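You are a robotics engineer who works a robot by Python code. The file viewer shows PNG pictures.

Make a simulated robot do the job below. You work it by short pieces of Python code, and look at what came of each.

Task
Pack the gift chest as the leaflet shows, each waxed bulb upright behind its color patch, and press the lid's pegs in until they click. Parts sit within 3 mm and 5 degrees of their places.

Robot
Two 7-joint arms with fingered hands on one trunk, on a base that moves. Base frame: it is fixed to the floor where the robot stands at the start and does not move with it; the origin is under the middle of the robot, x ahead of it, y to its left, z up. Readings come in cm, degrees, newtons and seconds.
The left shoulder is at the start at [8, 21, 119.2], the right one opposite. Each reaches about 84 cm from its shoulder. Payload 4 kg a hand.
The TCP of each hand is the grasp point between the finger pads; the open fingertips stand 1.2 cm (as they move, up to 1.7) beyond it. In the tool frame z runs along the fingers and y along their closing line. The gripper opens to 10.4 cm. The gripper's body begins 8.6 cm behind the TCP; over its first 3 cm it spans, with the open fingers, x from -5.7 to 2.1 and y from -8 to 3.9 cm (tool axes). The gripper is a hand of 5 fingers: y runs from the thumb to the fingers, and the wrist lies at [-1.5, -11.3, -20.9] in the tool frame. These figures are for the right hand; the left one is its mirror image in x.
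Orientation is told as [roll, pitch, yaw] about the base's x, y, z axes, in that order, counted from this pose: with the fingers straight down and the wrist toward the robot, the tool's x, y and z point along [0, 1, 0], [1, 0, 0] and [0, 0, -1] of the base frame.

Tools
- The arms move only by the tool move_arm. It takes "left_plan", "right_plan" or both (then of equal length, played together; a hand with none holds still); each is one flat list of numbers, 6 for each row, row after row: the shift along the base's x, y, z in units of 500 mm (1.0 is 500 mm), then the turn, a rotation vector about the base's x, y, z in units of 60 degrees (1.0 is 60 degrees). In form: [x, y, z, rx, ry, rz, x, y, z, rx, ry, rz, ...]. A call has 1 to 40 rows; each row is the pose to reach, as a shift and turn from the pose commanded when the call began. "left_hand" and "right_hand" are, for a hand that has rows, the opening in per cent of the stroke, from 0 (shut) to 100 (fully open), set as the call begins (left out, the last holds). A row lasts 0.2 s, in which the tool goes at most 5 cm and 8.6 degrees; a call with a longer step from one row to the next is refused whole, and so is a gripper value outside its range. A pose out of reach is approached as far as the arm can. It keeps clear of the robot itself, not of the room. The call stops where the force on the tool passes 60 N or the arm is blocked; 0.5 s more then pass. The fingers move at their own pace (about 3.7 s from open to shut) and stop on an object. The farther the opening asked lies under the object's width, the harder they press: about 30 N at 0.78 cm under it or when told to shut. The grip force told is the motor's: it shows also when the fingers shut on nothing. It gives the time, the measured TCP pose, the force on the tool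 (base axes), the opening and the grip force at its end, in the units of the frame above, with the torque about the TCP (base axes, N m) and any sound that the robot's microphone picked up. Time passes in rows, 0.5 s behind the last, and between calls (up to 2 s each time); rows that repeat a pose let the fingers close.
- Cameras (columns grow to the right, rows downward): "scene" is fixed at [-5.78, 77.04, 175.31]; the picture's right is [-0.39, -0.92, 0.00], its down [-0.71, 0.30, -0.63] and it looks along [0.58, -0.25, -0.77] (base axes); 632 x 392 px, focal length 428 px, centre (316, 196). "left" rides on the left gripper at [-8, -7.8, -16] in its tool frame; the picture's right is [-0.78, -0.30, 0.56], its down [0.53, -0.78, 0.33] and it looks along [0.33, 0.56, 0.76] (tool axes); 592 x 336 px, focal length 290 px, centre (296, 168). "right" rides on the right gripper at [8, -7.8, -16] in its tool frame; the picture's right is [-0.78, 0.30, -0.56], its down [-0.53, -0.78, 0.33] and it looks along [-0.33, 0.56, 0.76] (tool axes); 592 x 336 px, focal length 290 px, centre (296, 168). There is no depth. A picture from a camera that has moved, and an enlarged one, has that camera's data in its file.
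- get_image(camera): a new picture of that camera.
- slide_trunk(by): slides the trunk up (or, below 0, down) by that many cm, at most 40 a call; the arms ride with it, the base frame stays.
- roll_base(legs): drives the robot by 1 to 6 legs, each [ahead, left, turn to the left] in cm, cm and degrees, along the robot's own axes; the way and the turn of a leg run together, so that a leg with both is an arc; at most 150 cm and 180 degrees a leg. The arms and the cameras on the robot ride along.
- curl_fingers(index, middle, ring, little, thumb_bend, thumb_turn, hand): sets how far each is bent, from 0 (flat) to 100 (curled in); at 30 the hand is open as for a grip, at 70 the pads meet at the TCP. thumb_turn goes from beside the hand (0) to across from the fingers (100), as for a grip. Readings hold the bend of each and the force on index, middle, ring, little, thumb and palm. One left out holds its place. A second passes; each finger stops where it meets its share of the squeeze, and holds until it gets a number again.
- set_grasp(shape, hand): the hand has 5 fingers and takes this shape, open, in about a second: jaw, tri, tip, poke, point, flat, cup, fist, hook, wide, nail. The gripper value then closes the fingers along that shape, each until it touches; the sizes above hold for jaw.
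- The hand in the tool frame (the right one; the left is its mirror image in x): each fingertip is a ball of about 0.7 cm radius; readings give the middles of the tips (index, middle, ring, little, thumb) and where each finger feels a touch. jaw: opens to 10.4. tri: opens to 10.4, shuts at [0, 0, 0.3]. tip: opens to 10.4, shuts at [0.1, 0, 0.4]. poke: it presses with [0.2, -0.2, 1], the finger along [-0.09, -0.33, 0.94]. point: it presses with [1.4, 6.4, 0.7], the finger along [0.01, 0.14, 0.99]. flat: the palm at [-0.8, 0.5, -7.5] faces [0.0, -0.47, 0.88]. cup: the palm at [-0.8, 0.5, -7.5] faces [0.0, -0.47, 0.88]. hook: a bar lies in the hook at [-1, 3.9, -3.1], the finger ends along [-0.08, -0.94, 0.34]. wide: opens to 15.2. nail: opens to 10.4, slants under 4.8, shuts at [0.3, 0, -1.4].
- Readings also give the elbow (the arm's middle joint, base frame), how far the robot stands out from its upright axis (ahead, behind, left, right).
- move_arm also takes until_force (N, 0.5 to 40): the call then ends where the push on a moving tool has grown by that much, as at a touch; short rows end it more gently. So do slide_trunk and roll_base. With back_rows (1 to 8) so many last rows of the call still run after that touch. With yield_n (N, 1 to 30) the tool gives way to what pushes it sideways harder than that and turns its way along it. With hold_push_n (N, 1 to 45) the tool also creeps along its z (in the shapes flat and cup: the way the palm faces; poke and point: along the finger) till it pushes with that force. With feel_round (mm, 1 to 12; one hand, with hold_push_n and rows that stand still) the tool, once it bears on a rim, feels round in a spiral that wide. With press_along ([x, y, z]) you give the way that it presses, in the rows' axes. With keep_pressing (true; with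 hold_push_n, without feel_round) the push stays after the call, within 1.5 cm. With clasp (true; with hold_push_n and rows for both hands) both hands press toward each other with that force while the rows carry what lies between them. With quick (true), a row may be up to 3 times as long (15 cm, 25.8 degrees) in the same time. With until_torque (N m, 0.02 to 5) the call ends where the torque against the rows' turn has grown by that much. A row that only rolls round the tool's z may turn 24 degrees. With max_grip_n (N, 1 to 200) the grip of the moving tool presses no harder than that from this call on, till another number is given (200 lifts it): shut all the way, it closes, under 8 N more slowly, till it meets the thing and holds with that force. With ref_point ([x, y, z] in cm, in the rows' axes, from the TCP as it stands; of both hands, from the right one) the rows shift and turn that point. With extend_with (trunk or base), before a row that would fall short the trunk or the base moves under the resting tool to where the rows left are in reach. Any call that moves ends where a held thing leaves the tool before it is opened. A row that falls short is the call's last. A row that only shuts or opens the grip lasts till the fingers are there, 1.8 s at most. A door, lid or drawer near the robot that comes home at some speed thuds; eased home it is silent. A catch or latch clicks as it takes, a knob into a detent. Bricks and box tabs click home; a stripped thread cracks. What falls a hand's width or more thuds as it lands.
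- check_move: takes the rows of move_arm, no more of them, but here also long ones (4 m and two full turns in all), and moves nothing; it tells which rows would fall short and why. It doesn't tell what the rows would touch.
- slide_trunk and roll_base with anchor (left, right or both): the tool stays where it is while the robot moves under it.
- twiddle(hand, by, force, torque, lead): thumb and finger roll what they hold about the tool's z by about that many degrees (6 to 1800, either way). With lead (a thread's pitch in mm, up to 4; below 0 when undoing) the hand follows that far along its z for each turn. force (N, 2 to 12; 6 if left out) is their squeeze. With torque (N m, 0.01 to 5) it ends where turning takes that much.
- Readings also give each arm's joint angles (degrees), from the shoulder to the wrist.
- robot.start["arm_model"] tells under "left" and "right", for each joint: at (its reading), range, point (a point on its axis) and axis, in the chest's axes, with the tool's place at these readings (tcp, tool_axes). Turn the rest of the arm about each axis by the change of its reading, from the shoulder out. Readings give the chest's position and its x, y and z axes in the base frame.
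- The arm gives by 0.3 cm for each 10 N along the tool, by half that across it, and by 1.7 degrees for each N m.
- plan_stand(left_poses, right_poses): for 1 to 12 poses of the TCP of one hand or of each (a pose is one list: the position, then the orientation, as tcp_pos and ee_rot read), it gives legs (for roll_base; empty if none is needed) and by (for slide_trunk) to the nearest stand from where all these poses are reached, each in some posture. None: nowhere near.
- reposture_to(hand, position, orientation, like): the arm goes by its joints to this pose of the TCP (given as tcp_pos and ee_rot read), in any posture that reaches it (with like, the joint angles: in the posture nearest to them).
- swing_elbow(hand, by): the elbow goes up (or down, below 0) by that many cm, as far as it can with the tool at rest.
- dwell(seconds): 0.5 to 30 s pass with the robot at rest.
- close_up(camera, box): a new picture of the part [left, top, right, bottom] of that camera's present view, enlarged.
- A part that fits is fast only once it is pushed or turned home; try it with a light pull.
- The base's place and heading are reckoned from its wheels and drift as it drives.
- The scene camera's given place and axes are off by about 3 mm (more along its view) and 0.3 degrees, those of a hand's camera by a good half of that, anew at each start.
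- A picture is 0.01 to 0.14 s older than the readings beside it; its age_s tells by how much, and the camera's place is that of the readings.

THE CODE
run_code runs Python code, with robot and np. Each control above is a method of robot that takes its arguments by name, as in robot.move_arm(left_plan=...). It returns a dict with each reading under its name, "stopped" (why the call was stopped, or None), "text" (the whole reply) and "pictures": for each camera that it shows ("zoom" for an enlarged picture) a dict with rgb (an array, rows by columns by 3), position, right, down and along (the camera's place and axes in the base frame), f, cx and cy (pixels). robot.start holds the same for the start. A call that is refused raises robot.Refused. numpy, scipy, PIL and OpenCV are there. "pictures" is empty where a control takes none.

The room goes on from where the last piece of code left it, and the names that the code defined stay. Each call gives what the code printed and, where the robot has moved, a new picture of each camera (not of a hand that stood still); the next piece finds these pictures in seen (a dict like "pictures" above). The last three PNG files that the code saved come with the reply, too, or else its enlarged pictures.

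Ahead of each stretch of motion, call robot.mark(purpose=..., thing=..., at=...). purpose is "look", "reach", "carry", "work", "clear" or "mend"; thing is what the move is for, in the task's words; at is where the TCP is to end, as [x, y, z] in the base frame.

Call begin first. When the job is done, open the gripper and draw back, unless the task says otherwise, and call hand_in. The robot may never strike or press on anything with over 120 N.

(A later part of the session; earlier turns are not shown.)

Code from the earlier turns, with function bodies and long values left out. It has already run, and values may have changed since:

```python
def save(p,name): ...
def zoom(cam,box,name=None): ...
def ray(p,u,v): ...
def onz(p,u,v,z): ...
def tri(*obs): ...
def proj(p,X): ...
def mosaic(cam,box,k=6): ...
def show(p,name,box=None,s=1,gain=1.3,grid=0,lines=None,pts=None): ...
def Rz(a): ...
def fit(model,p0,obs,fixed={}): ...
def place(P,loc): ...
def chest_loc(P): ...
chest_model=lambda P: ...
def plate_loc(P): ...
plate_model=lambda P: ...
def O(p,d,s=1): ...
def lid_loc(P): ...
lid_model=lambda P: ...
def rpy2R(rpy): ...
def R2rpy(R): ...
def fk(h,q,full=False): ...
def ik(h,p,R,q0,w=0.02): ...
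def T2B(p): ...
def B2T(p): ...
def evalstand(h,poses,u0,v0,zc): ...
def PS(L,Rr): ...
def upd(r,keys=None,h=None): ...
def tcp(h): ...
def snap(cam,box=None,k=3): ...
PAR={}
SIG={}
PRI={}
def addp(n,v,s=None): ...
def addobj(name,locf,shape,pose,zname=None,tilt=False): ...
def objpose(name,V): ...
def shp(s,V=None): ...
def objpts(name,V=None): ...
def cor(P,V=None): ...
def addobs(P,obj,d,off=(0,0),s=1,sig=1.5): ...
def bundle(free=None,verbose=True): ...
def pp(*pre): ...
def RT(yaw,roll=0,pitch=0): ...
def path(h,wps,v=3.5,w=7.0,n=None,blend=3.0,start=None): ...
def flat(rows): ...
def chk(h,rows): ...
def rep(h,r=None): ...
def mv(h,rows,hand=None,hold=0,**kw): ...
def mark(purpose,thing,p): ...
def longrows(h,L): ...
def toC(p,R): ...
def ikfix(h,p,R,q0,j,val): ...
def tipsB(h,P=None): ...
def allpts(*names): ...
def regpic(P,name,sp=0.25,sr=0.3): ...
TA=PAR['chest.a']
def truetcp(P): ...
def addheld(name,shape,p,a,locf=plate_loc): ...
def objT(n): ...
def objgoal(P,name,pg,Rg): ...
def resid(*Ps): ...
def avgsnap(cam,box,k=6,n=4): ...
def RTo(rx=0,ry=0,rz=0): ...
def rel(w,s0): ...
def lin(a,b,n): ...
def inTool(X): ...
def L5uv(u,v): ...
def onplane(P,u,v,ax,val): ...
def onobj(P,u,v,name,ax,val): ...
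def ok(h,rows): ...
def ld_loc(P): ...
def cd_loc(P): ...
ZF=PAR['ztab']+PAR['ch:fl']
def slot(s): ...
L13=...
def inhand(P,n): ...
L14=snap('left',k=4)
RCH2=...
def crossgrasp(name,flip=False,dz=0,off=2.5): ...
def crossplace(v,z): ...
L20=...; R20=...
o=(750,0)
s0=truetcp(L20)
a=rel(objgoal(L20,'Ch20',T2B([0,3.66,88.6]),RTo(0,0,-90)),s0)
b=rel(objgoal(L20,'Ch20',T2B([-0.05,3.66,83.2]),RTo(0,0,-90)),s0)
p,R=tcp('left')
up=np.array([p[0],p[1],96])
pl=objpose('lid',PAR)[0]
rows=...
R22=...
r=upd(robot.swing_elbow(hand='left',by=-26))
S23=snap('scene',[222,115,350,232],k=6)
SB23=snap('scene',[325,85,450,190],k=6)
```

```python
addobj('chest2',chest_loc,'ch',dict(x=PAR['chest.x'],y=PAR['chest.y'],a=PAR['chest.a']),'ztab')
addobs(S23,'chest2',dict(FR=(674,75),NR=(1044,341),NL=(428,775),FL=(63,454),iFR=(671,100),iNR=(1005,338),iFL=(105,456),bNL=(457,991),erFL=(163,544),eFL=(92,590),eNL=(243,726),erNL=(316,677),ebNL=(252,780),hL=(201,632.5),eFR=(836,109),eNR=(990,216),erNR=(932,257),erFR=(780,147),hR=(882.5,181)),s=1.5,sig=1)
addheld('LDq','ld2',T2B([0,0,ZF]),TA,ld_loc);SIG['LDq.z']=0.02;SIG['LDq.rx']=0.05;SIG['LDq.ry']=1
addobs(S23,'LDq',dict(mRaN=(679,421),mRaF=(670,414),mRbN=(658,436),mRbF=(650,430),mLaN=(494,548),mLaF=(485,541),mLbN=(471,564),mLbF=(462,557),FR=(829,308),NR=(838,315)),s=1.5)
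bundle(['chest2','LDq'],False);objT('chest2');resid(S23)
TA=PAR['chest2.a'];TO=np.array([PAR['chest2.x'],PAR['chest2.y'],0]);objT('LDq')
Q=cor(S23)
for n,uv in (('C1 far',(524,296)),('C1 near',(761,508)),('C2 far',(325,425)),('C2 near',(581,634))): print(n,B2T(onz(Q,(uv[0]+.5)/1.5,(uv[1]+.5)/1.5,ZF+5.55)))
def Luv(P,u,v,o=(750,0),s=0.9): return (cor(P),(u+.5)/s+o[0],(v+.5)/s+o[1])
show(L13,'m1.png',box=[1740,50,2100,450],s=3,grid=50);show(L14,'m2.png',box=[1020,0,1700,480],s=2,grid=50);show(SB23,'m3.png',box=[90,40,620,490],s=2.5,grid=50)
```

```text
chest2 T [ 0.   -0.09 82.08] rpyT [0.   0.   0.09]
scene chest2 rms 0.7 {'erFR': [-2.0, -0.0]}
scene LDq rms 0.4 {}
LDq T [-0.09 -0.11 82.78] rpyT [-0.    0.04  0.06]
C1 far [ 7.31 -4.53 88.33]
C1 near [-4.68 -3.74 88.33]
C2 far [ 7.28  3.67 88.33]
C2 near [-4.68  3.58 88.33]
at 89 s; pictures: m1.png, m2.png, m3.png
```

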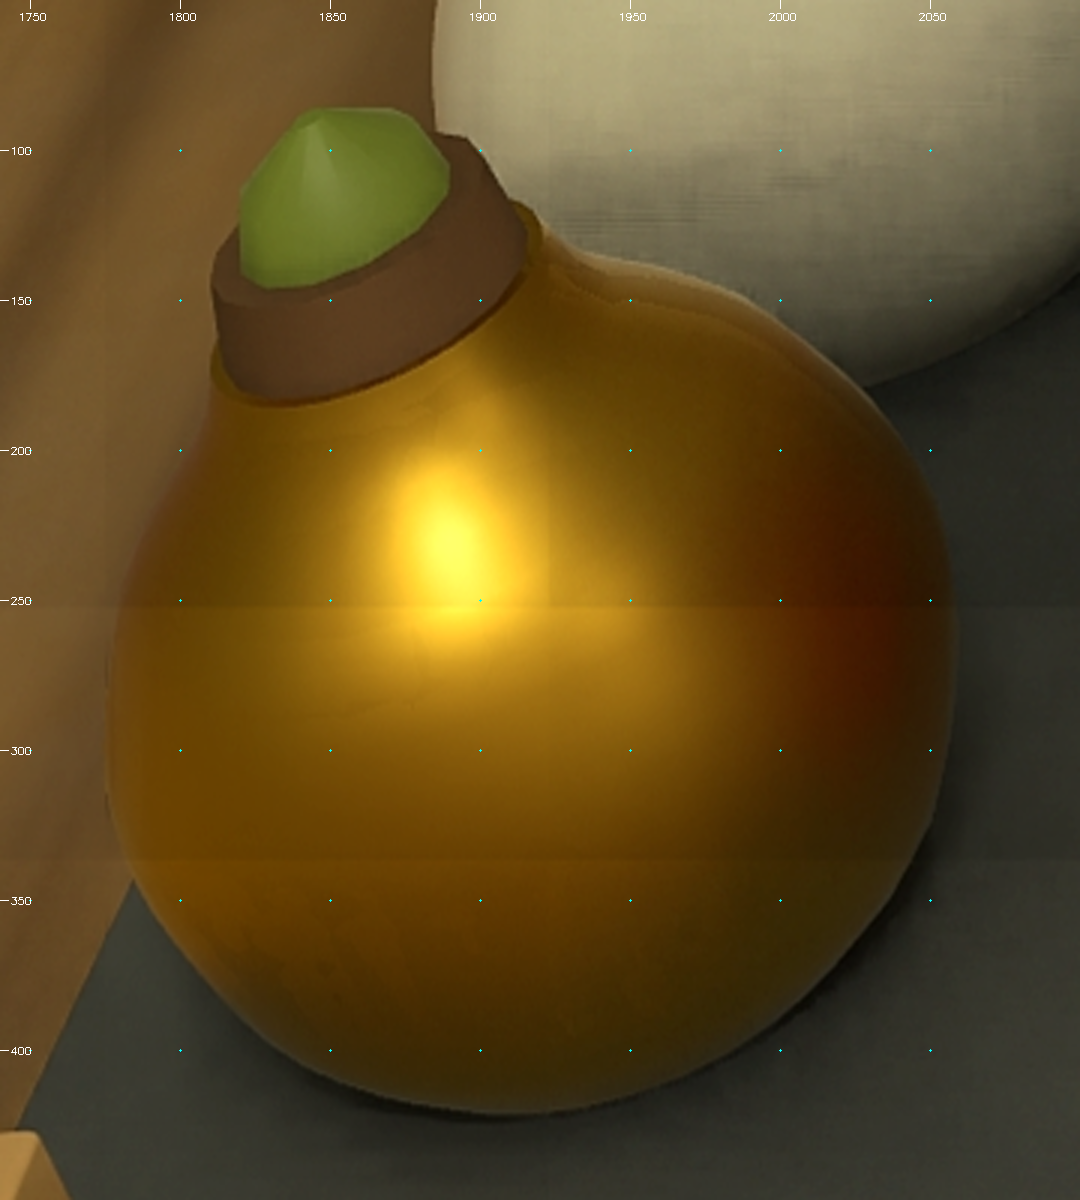

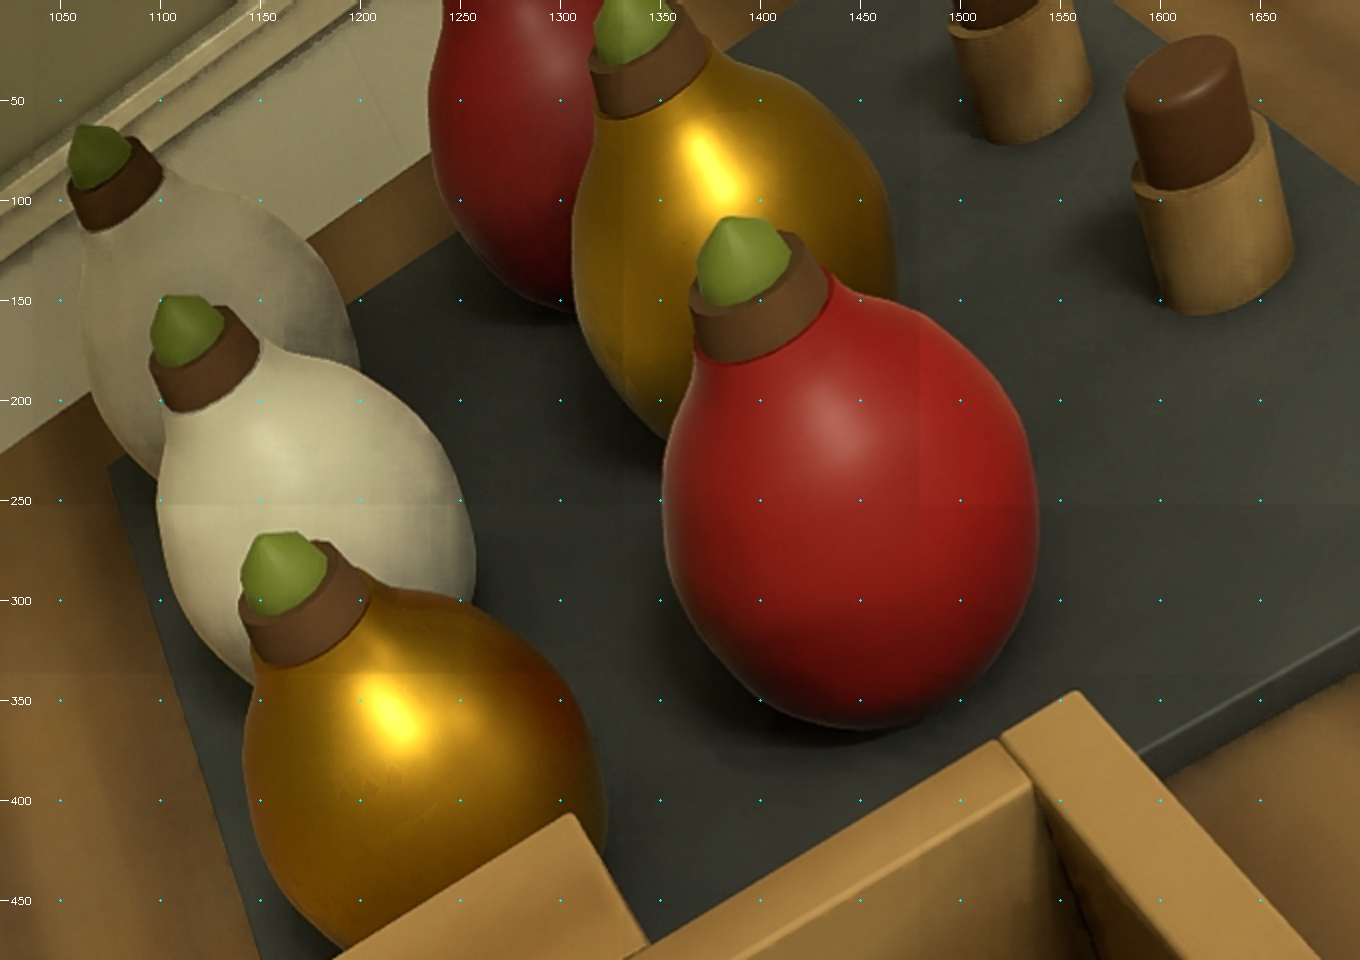

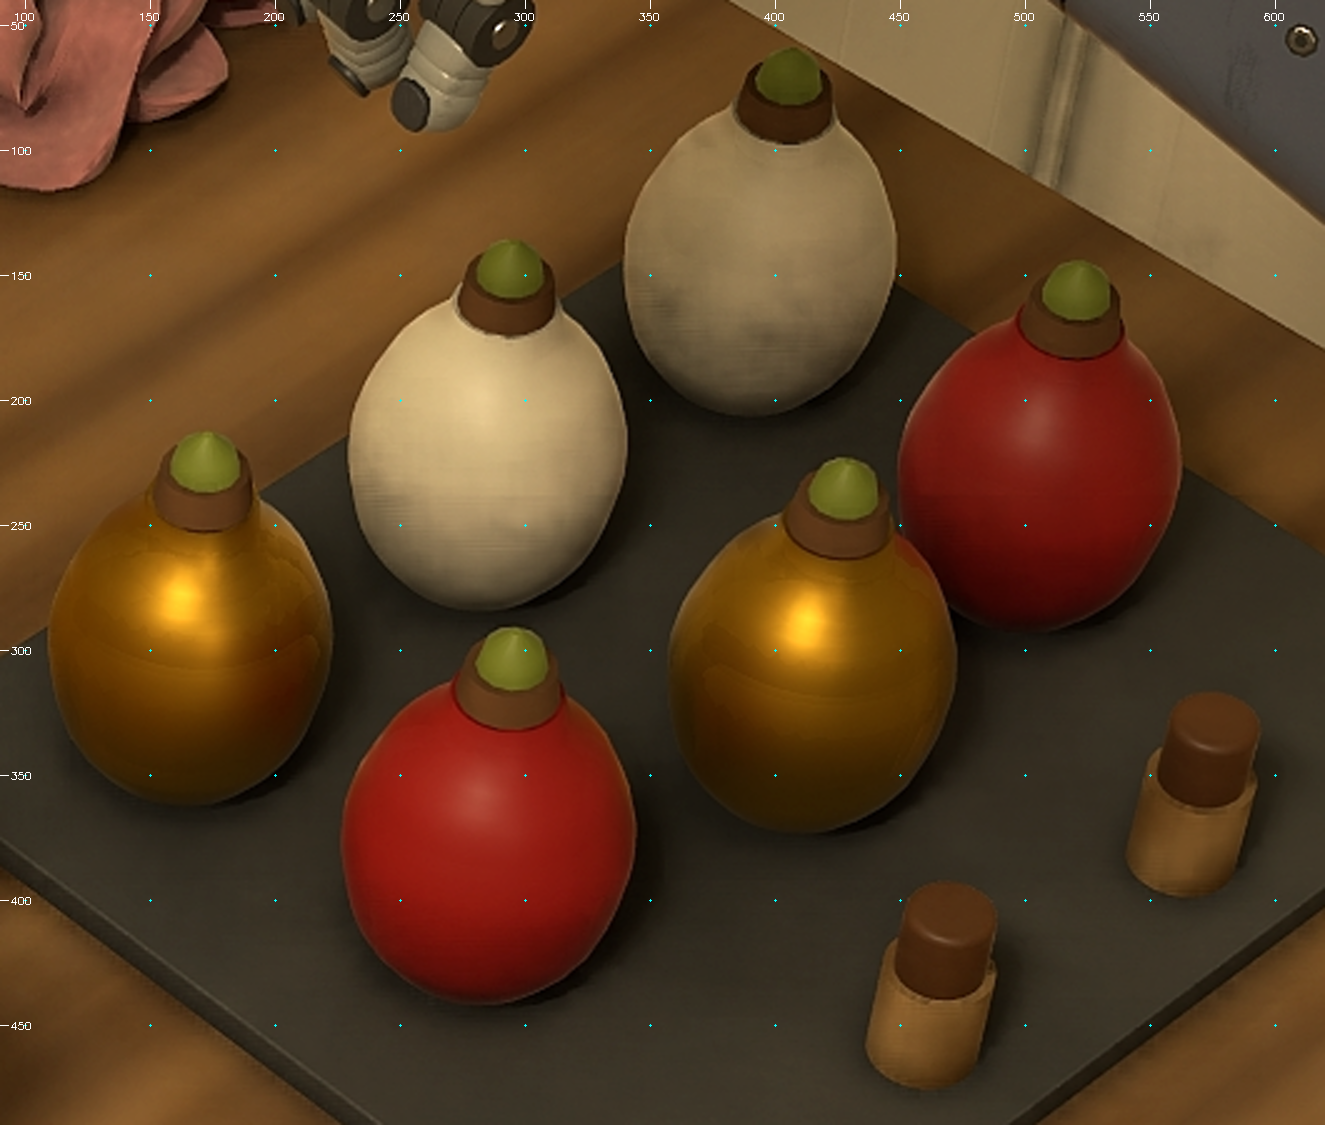

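```python
R24=avgsnap('right',[210,0,400,200],k=5,n=2);regpic(R24,'R24');addobs(R24,'chest2',RCH2);R22['name']='R24'
def pt_loc(P): return dict(tip=(0,0,P['H']),base=(0,0,0))
addp('bulb:H',7.9,0.5)
sc=dict(g1=(207,435),r1=(515,630),w1=(513,242),w2=(793,49),g2=(847,460),r2=(1081,263))
for k,v in sc.items():
    p=onz(cor(SB23),v[0]/2.5+90,v[1]/2.5+40,90.8);addobj(k,pt_loc,'bulb',dict(x=p[0],y=p[1],a=0),'zmat');addobs(SB23,k,dict(tip=v),(90,40),2.5,sig=1)
for k,v in dict(g1=(258,536),r1=(727,218),w1=(166,297),w2=(78,127)).items(): addobs(L14,k,dict(tip=v),(1020,0),2)
addobs(L13,'g1',dict(tip=(313,112)),(1740,50),3,sig=3)
for k,v in dict(g1=(1113,419),r1=(822,328),g2=(637,721)).items(): addobs(R22,k,dict(tip=v),(200,650),1.2,sig=2)
bundle(['R24','bulb','g1.','g2.','r1.','r2.','w1.','w2.'],False);pp('bulb','R24');resid(SB23,R22,R24,L14)
for k in sc: print(k,B2T(objpose(k,PAR)[0]))
def profile(P,uvs,name):
    c=objpose(name,PAR)[0];zs=np.arange(0,8.1,0.25);out=[]
    for u,v in uvs:
        o,d=ray(cor(P),u,v);X=o+np.outer((c[2]+zs-o[2])/d[2],d);out.append(np.linalg.norm(X[:,:2]-c[:2],axis=1))
    return zs,np.array(out)
f=lambda L:[(u/3+1740,v/3+50) for u,v in L]
zs,A=profile(L13,f([(240,195),(211,278),(216,345),(210,375),(200,440),(170,490),(135,560),(115,630),(107,720),(110,800),(135,880),(190,960),(260,1035),(350,1090),(500,1114)]),'g1')
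zs,B=profile(L13,f([(400,110),(467,138),(508,200),(545,225),(590,255),(660,268),(750,300),(830,360),(900,440),(945,530),(958,630),(950,750),(920,850),(850,950),(760,1035),(650,1090)]),'g1')
for z,a,b in zip(zs,A.min(0),B.min(0)): print(z,round(a,2),round(b,2),end=' | ')
show(R24,'m1.png',box=[280,280,780,780],s=2.4,gain=1.8,grid=50)
```

```text
{'R24.p0': -0.09, 'R24.r0': 0.18, 'R24.p1': -0.36, 'R24.r1': 0.23, 'R24.p2': -0.09, 'R24.r2': 0.1, 'bulb:H': 8.28}
L14 chest rms 1.3 {'erNR': [3.0, 1.0]}
L14 LDp rms 1.5 {}
L14 Ch14 rms 0.7 {}
R24 chest2 rms 1.1 {}
scene g1 rms 1.2 {}
scene r1 rms 1.4 {}
scene w1 rms 1.4 {}
scene w2 rms 1.3 {}
scene g2 rms 0.8 {}
scene r2 rms 0.0 {}
L14 g1 rms 1.3 {}
L14 r1 rms 4.0 {'tip': [-6.0, 1.0]}
L14 w1 rms 1.7 {}
L14 w2 rms 1.9 {}
R24 g1 rms 4.0 {'tip': [3.0, -5.0]}
R24 r1 rms 2.9 {'tip': [-1.0, -4.0]}
R24 g2 rms 1.4 {}
g1 [ -1.5  -26.01  82.9 ]
r1 [ -9.46 -26.14  82.9 ]
w1 [ -1.83 -34.72  82.9 ]
w2 [ -1.74 -43.67  82.9 ]
g2 [-10.71 -34.51  82.9 ]
r2 [-10.11 -42.58  82.9 ]
0.0 2.05 1.95 | 0.25 2.28 2.13 | 0.5 2.45 2.32 | 0.75 2.61 2.43 | 1.0 2.67 2.54 | 1.25 2.76 2.59 | 1.5 2.86 2.68 | 1.75 2.86 2.75 | 2.0 2.9 2.75 | 2.25 2.97 2.79 | 2.5 2.99 2.85 | 2.75 2.99 2.82 | 3.0 3.0 2.83 | 3.25 2.94 2.77 | 3.5 2.91 2.71 | 3.75 2.8 2.69 | 4.0 2.73 2.58 | 4.25 2.64 2.47 | 4.5 2.51 2.42 | 4.75 2.37 2.25 | 5.0 2.22 2.11 | 5.25 1.99 1.88 | 5.5 1.77 1.67 | 5.75 1.56 1.44 | 6.0 1.43 1.29 | 6.25 1.36 1.18 | 6.5 1.21 1.06 | 6.75 1.1 0.92 | 7.0 1.11 0.91 | 7.25 0.99 0.88 | 7.5 0.95 0.77 | 7.75 0.67 0.56 | 8.0 0.64 0.47 |
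at 89 s; pictures: m1.png
```

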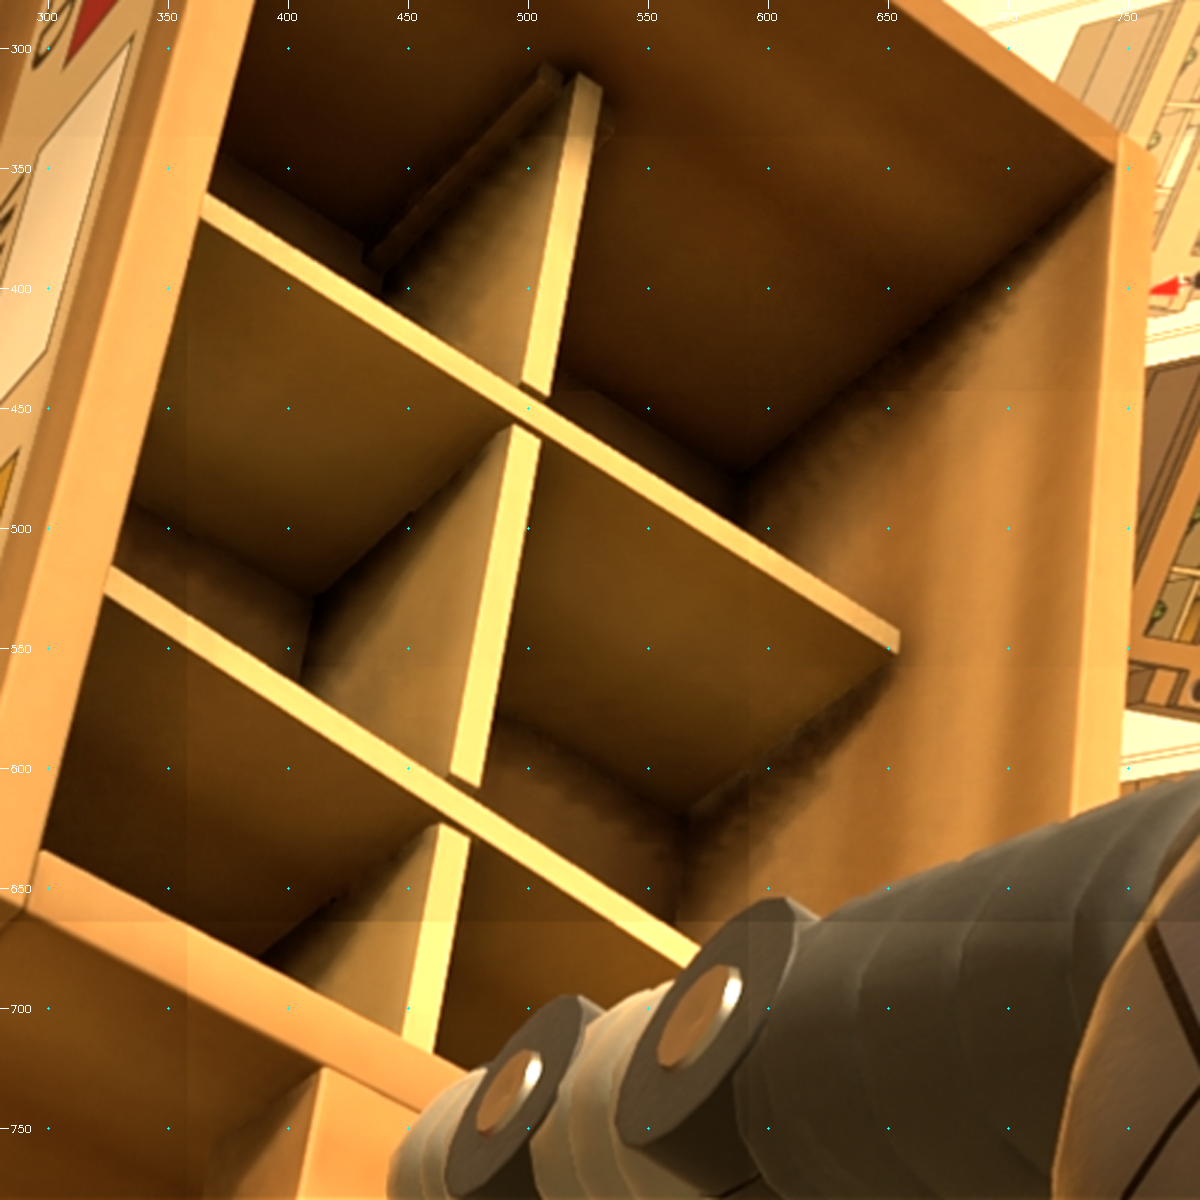

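```python
Q=cor(R24)
for n,a,b in (('C1',(108,579),(689,958)),('C2',(204,205),(899,642))):
    A=B2T(onz(Q,a[0]/2.4+280,a[1]/2.4+280,ZF+5.55));B=B2T(onz(Q,b[0]/2.4+280,b[1]/2.4+280,ZF+5.55))
    print(n,A,B,'yaw',np.degrees(np.arctan2(B[1]-A[1],B[0]-A[0])),'v0',A[1]+(B[1]-A[1])*(-A[0])/(B[0]-A[0]))
for n,a in (('LD left top',(591,81)),('slotL',(531,411)),('slotR',(459,805))): print(n,B2T(onz(Q,a[0]/2.4+280,a[1]/2.4+280,ZF+5.57)))
rep('right')
for y in (60,45,20,0):
    seq=[(-9.5,-26,95,y),(-9.5,-26,90,y),(-9.5,-26,101,y),(3.9,7.7,101,y),(3.9,7.7,90,y),(3.9,7.7,96,y),(-10,-42.6,96,y),(-10,-42.6,90,y),(-10,-42.6,101,y),(-3.9,7.7,101,y),(-3.9,7.7,90,y),(-1.7,-43.7,96,y),(-1.7,-43.7,90,y)]
    print(y,ok('right',longrows('right',seq)))
```

```text
C1 [-5.95 -3.61 88.33] [ 4.07 -4.45 88.33] yaw -4.786708123144857 v0 -4.108136874004179
C2 [-5.93  3.57 88.33] [ 7.26  3.56 88.33] yaw -0.03501007096484041 v0 3.5668227000937356
LD left top [-0.06 10.88 88.35]
slotL [-0.08  3.54 88.35]
slotR [-0.1  -4.07 88.35]
right stopped: None | T [ -9.4  -28.11 106.05] rpyT [ 0.3  -0.1  79.71] F_T [-0.17  0.39  0.2 ] M [0.01, 0.0, 0.0] gap 10.36 grip 0.0 [0.0, 0.0, 0.1, 0.0, 0.0, 0.0]
   tips [[0.6, 5.85, 0.32], [-1.13, 5.88, 0.41], [-2.81, 5.89, 0.03], [-4.32, 5.79, -1.91], [-0.03, -5.9, 0.16]] q [-3.7, 109.5, 101.9, 68.9, -88.4, -115.4, -137.7] elbow [-22.42 -12.02 130.03] t 89.1
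60 True
45 True
20 True
right hand would fall short: row 3 (row 3: the arm would meet the robot's body; short by 2.5 cm and 0.0 degrees; another posture of the arm reaches the last pose; with extend_with the robot looks for a place from which the rows are in reach)
0 False
at 89 s; pictures: scene
```

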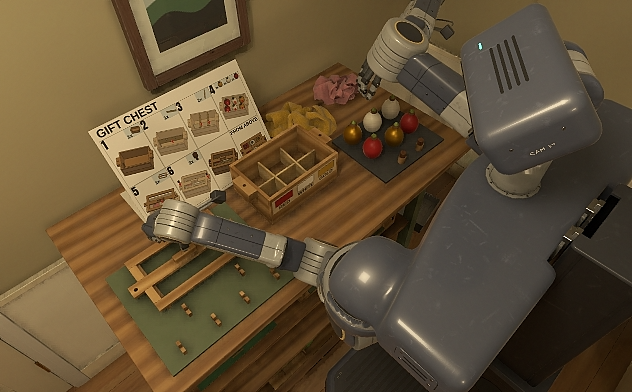

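```python
mark('mend','cross divider',T2B([0,-4.75,88]))
r=upd(robot.set_grasp(shape='tip',hand='right'));rep('right',r)
Rn=RT(0,-15,0);print(Rz(-TA)@Rn)
rows=path('right',[(T2B([-1,-10,99]),RT(5,-13,0)),(T2B([0,-5.9,95]),Rn)],v=3,w=6.5)
if ok('right',np.vstack([rows,rows[-1]+[0,0,-7,0,0,0]])):
    r=mv('right',rows,hand=62)
    R25=snap('right',k=4);show(cor(R25),'m1.png',box=[0,0,1650,1344],s=0.9,grid=100,gain=1.5,pts=allpts('chest2')+list(tipsB('right')))
```

```text
right stopped: None | T [ -9.4  -28.14 106.05] rpyT [ 0.3  -0.1  79.71] F_T [-1.15 -0.2  -0.9 ] M [0.04, -0.01, -0.02] gap 10.35 grip 0.0 [0.0, 0.1, 0.0, 0.1, 0.1, 0.1]
   tips [[0.1, 5.79, 0.31], [-0.94, -0.24, -4.27], [-2.49, -0.72, -5.02], [-3.75, -0.93, -5.63], [-0.03, -5.9, 0.16]] q [-3.7, 109.5, 101.9, 69.0, -88.4, -115.4, -137.7] elbow [-22.42 -12.02 130.03] t 90.0
[[ 0.    1.    0.  ]
 [ 0.97 -0.   -0.26]
 [-0.26  0.   -0.97]]
right stopped: None | T [ 0.13 -5.94 94.87] rpyT [-15.1   -0.1    0.31] F_T [ 0.04  0.09 -1.1 ] M [0.01, 0.0, 0.0] gap 6.76 grip 0.0 [0.0, 0.1, 0.0, 0.0, 0.0, 0.0]
   tips [[0.14, 3.88, 0.42], [-0.88, -0.27, -4.72], [-2.51, -0.67, -5.49], [-3.62, -0.78, -6.09], [-0.02, -4.08, 0.31]] q [-63.0, 85.3, 92.3, 85.9, -81.5, -47.7, -30.3] elbow [-38.39  11.63 117.19] t 94.2
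    {"right joints allow a turn about the tool's z of": [110.0, -130.0]}
at 94 s; pictures: scene, right, m1.png
```

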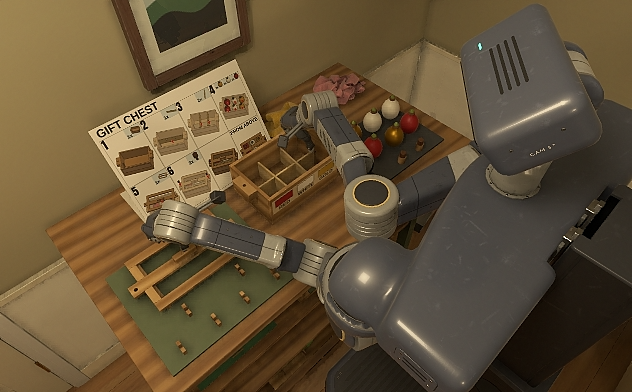

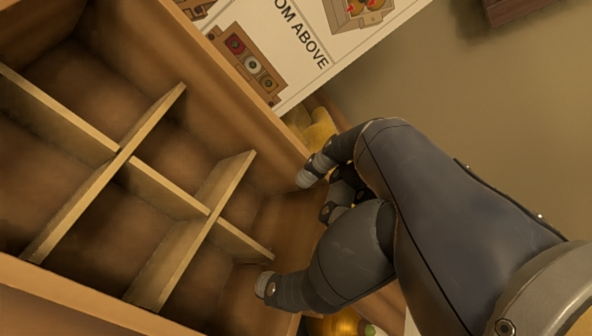

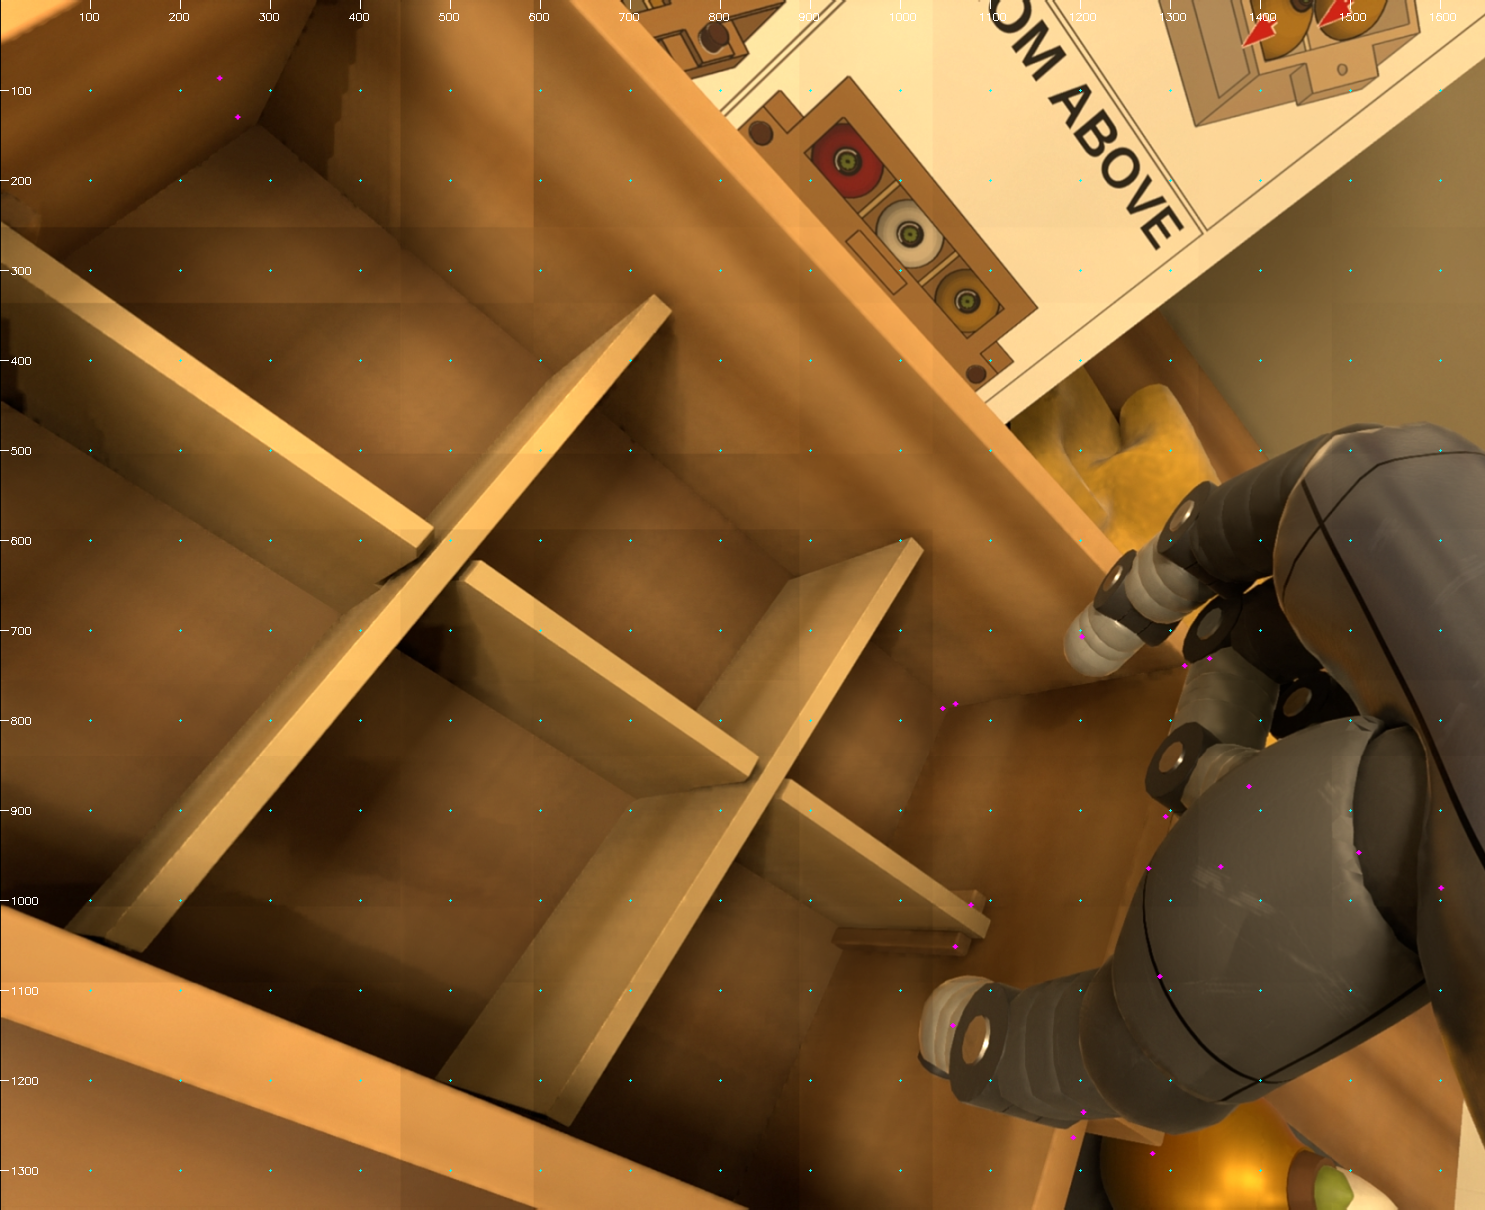

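```python
S25=snap('scene',[222,115,350,232],k=6)
regpic(R25,'R25')
for n,v,a in (('C1q',-4.05,-94),('C2q',3.6,-90)):
    addheld(n,'cd',T2B([0,v,ZF]),TA+a,cd_loc);SIG[n+'.z']=0.02;SIG[n+'.rx']=0.05;SIG[n+'.ry']=0.3
addobs(R25,'chest2',dict(fFL=(257,124),fFR=(950,712)),s=0.9,sig=3)
addobs(R25,'LDq',dict(mLbF=(434,526),mLbN=(417,547),mLaF=(480,560),mLaN=(465,579),mRbF=(758,760),mRbN=(748,778),mRaF=(791,779),mRaN=(780,797),FR=(991,921),NR=(985,938)),s=0.9)
addobs(R25,'C1q',dict(NL=(912,537),FL=(924,550),NR=(549,1115),FR=(570,1126),bNL=(790,580)),s=0.9)
addobs(R25,'C2q',dict(NL=(654,294),FL=(672,311),NR=(107,937),FR=(141,952)),s=0.9)
addobs(S23,'C1q',dict(NL=(518,299),FL=(528,293),bNL=(528,418)),s=1.5,sig=1)
addobs(S23,'C2q',dict(NL=(319,428),FL=(330,421),bNL=(339,546)),s=1.5,sig=1)
bundle(['R25','C1q','C2q','LDq'],False);pp('R25');resid(R25,S23)
for n in ('C1q','C2q','LDq'): objT(n)
pt,Rt=truetcp(R25);print(B2T(pt),R2rpy(Rz(-TA)@Rt))
def circ(c,r,n,k=40):
    n=np.array(n,float);n/=np.linalg.norm(n);a=np.cross(n,[0.3,0.5,0.1]);a/=np.linalg.norm(a);b=np.cross(n,a)
    P=[c+r*(np.cos(t)*a+np.sin(t)*b) for t in np.linspace(0,2*np.pi,k+1)];return list(zip(P[:-1],P[1:]))
def balls(P,cs,r=0.72): return [s for c in cs for s in circ(c,r,c-cor(P)['position'])]
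def ttips(P): 
    pt,Rt=truetcp(P);return pt+P['tips'][P['cam']]@Rt.T
show(cor(R25),'m1.png',box=[980,580,1400,1230],s=1.8,gain=1.8,lines=balls(R25,ttips(R25)[[0,4]]))
show(cor(R22),'m2.png',box=[950,500,1450,1344],s=1.5,gain=1.8,lines=balls(R22,ttips(R22)[[0,1,2,4]]))
show(cor(S25),'m3.png',box=[250,0,650,330],s=3,gain=1.6,lines=balls(S25,ttips(R25)[[0,4]]))
```

```text
{'R25.p0': -0.24, 'R25.r0': 0.05, 'R25.p1': 0.13, 'R25.r1': -0.01, 'R25.p2': -0.04, 'R25.r2': 0.17}
scene chest2 rms 0.7 {'erFR': [-2.0, -0.0]}
scene LDq rms 0.7 {}
R25 chest2 rms 1.6 {}
R25 LDq rms 1.2 {}
R25 C1q rms 0.4 {}
R25 C2q rms 0.7 {}
scene C1q rms 0.6 {}
scene C2q rms 0.5 {}
C1q T [ 0.06 -3.99 82.79] rpyT [  0.01  -0.01 -94.17]
C2q T [ 0.02  3.62 82.79] rpyT [  0.01  -0.13 -89.77]
LDq T [-0.01 -0.12 82.77] rpyT [ 0.01 -0.23  0.06]
[-0.   -5.69 94.82] [-15.05  -0.12   0.48]
at 94 s; pictures: m1.png, m2.png, m3.png
```

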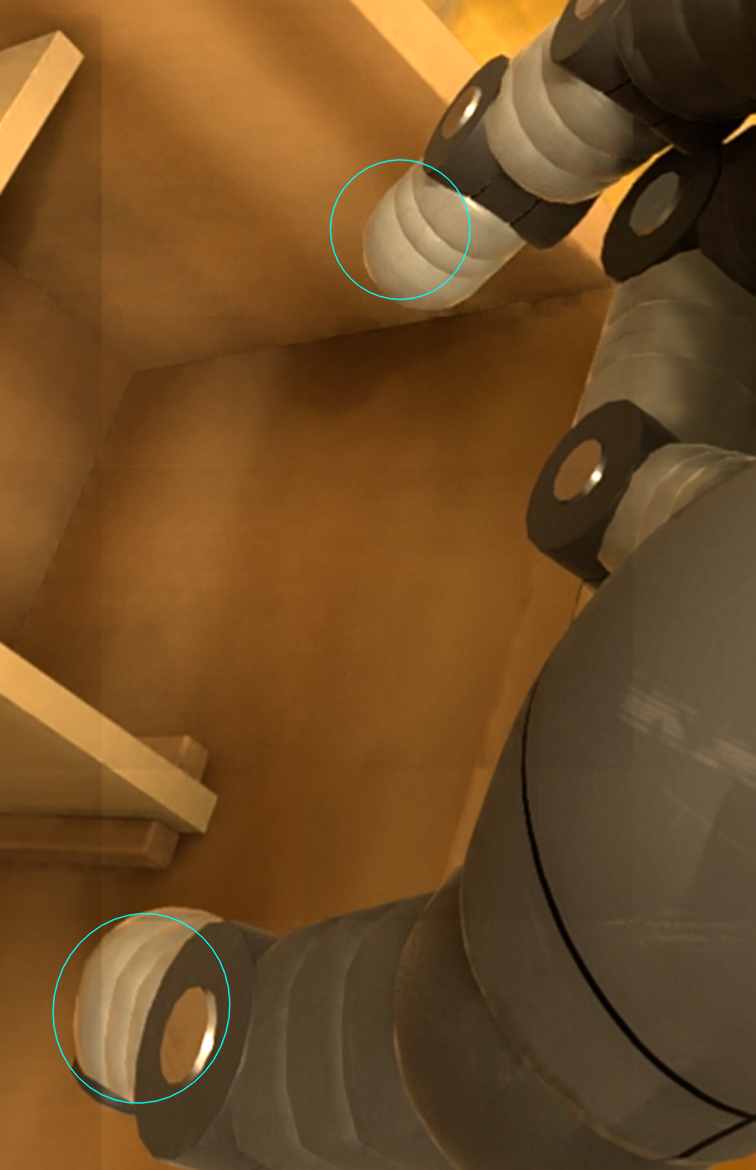

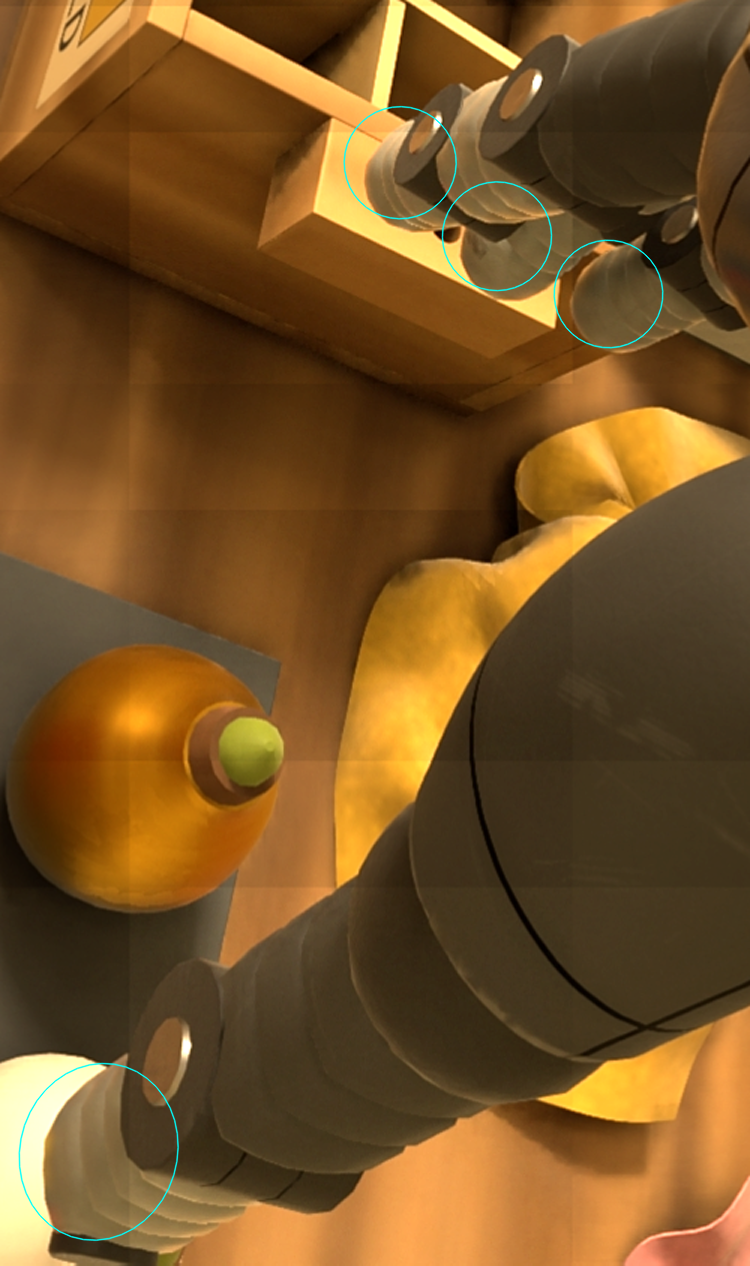

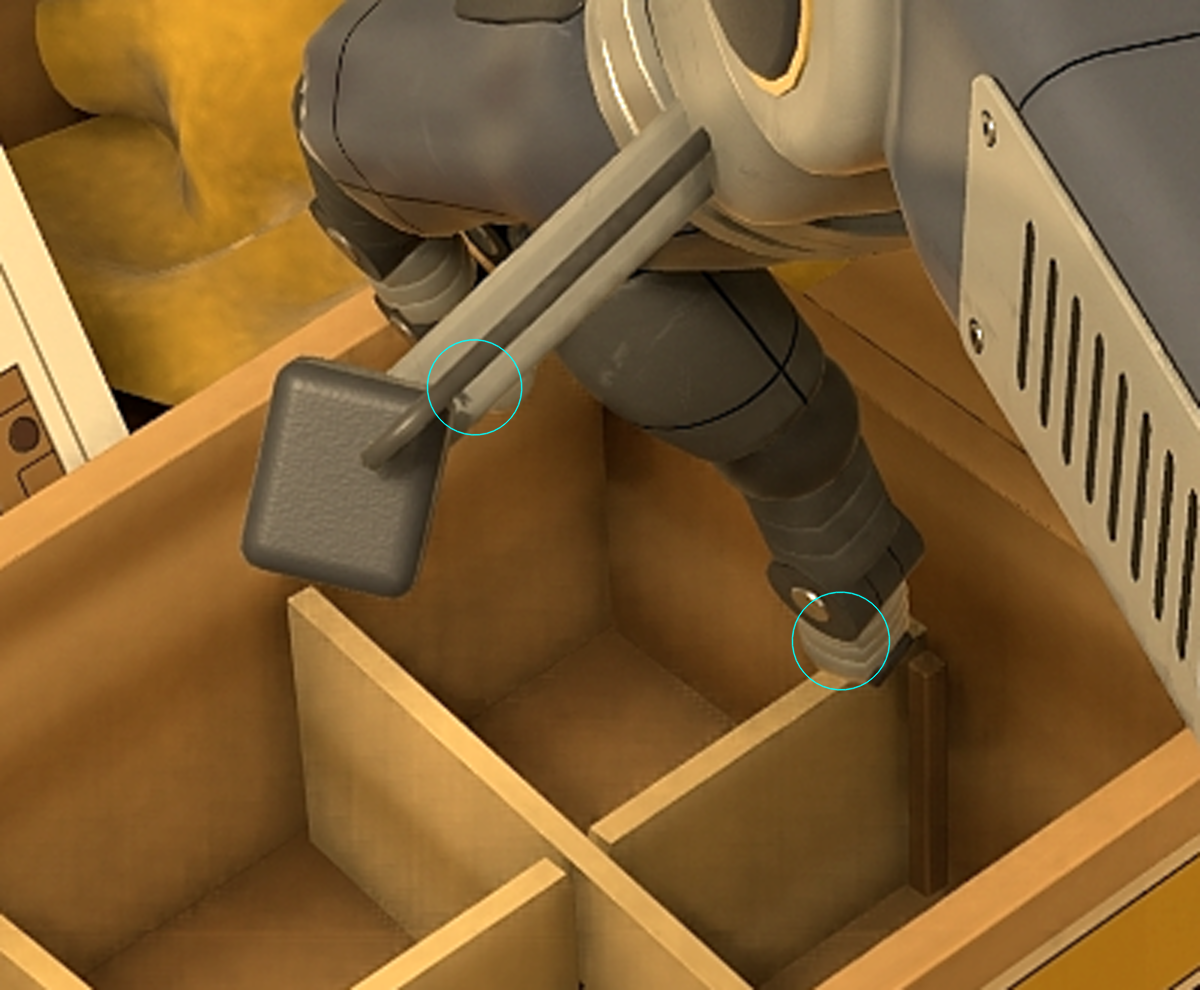

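```python
for k,v in (('right.p0',-0.25),('right.p1',-0.07)): PAR[k]=PRI[k]=v;SIG[k]=0.03
bundle(['R25','R24'],False);pp('R25')
s0=truetcp(R25);Rn=RT(0,-15,0);ti=np.array([0.08,3.88,0.4])
def tcp_for_index(v,z): return T2B([3.9,v,z])-Rn@ti
a=rel((tcp_for_index(-5.7,87.9),Rn),s0);b=rel((tcp_for_index(-4.85,87.9),Rn),s0);print(a,b)
rows=np.vstack([path('right',[(tcp_for_index(-5.7,87.9),Rn)],v=2,start=s0),lin(a,b,4)])
r=mv('right',rows)
R26=snap('right',k=4);show(R26,'m1.png',box=[0,0,1650,1344],s=0.9,grid=100,gain=1.5)
```

```text
{'R25.p0': -0.16, 'R25.r0': 0.04, 'R25.p1': 0.0, 'R25.r1': -0.02, 'R25.p2': 0.11, 'R25.r2': 0.17}
[-0.07  0.16 -6.67  0.02  0.15 -0.48] [-0.37  0.95 -6.67  0.02  0.15 -0.48]
right stopped: None | T [ 0.1  -4.86 88.33] rpyT [-15.1    0.    -0.19] F_T [-0.03 -0.63  1.  ] M [0.01, 0.03, -0.03] gap 6.76 grip 0.1 [0.1, 0.0, 0.1, 0.0, 0.1, 0.0]
   tips [[0.14, 3.88, 0.42], [-0.88, -0.27, -4.72], [-2.51, -0.67, -5.49], [-3.62, -0.78, -6.09], [-0.02, -4.08, 0.31]] q [-63.3, 78.2, 97.2, 81.8, -78.3, -41.6, -25.5] elbow [-38.99  11.52 113.21] t 96.5
    {"right joints allow a turn about the tool's z of": [100.0, -130.0]}
at 96 s; pictures: scene, right, m1.png
```

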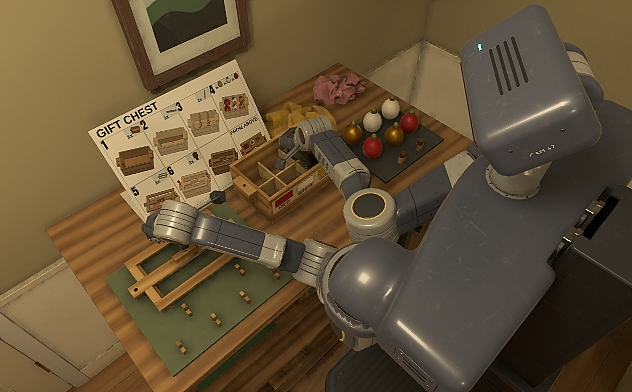

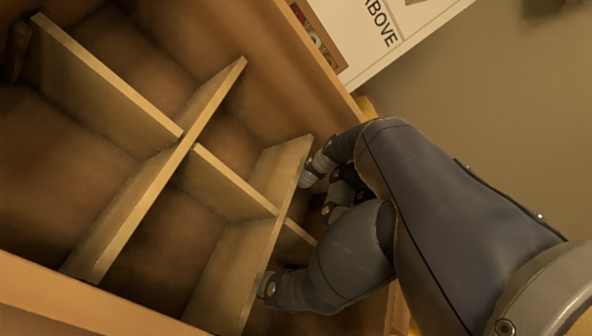

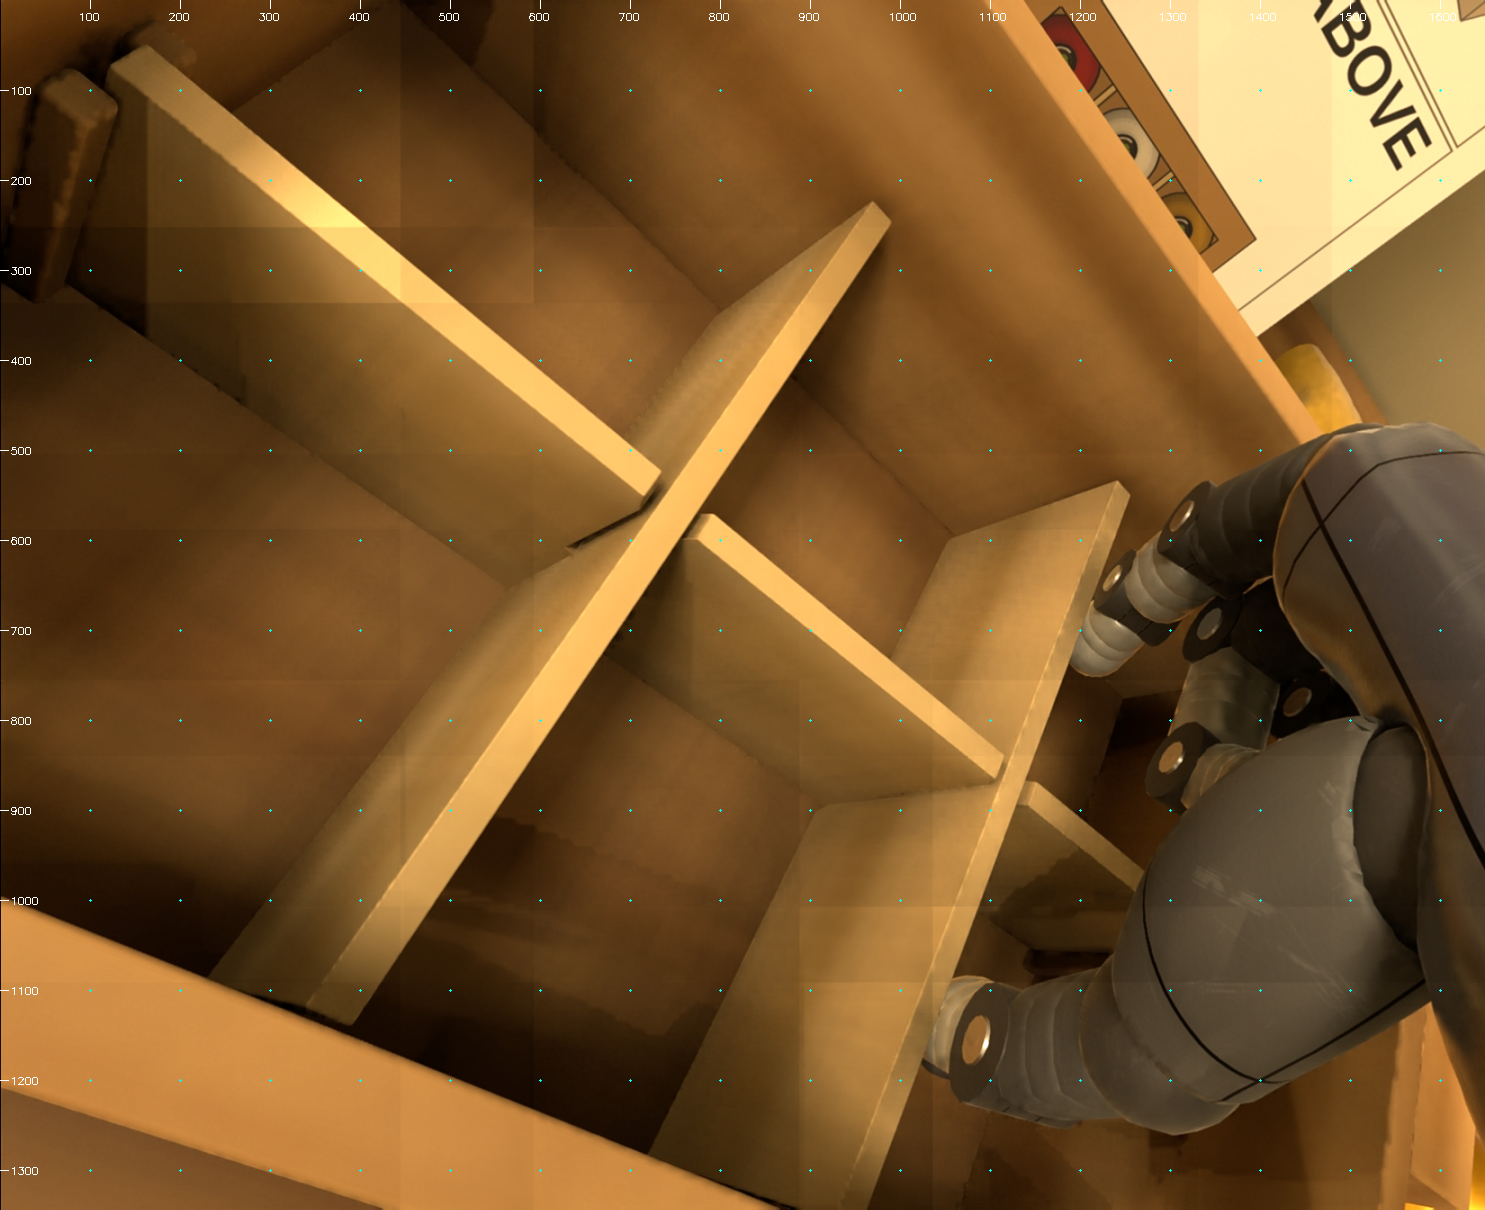

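```python
regpic(R26,'R26')
addheld('C1r','cd',T2B([0,-3.9,ZF]),TA-90,cd_loc);SIG['C1r.z']=0.02;SIG['C1r.rx']=0.05;SIG['C1r.ry']=2
addheld('LDr','ld2',objpose('LDq',PAR)[0],TA,ld_loc);SIG['LDr.z']=0.02;SIG['LDr.rx']=0.05;SIG['LDr.ry']=1;SIG['LDr.x']=SIG['LDr.y']=0.1
addobs(R26,'LDr',dict(FL=(148,44),NL=(110,65),mLbF=(661,470),mLbN=(645,496),mLaF=(714,513),mLaN=(699,538),mRbF=(1004,756),mRbN=(996,777),mRaF=(1038,783),mRaN=(1030,803)),s=0.9)
addobs(R26,'C1r',dict(NL=(1118,481),FL=(1130,495),bNL=(949,538)),s=0.9)
addobs(R26,'C2q',dict(NL=(872,201),FL=(891,222),NR=(306,1007),FR=(351,1025)),s=0.9)
addobs(R26,'chest2',dict(fFR=(1124,696),gNL=(78,95)),s=0.9,sig=5)
bundle(['R26','C1r','LDr'],False);pp('R26');resid(R26);objT('C1r');objT('LDr')
for uv in ((1130,495),(1020,786),(867,1207)): print(B2T(onz(cor(R26),(uv[0]+.5)/.9,(uv[1]+.5)/.9,ZF+5.55)))
print([B2T(x) for x in ttips(R26)[[0,4]]])
```

```text
{'R26.p0': 0.08, 'R26.r0': 0.1, 'R26.p1': 0.0, 'R26.r1': 0.25, 'R26.p2': 0.11, 'R26.r2': 0.14}
R26 LDr rms 1.6 {'FL': [-4.0, 0.0]}
R26 C1r rms 0.2 {}
R26 C2q rms 1.2 {}
R26 chest2 rms 2.0 {}
C1r T [ 0.05 -3.8  82.78] rpyT [ -0.    -0.14 -91.1 ]
LDr T [ 0.03 -0.17 82.76] rpyT [-0.01 -0.09  0.03]
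[ 7.31 -4.15 88.33]
[-0.03 -4.08 88.33]
[-6.93 -4.13 88.33]
[array([ 4.03, -4.8 , 87.92]), array([-3.92, -4.92, 88.09])]
at 96 s; pictures: none, as the robot has not moved
```

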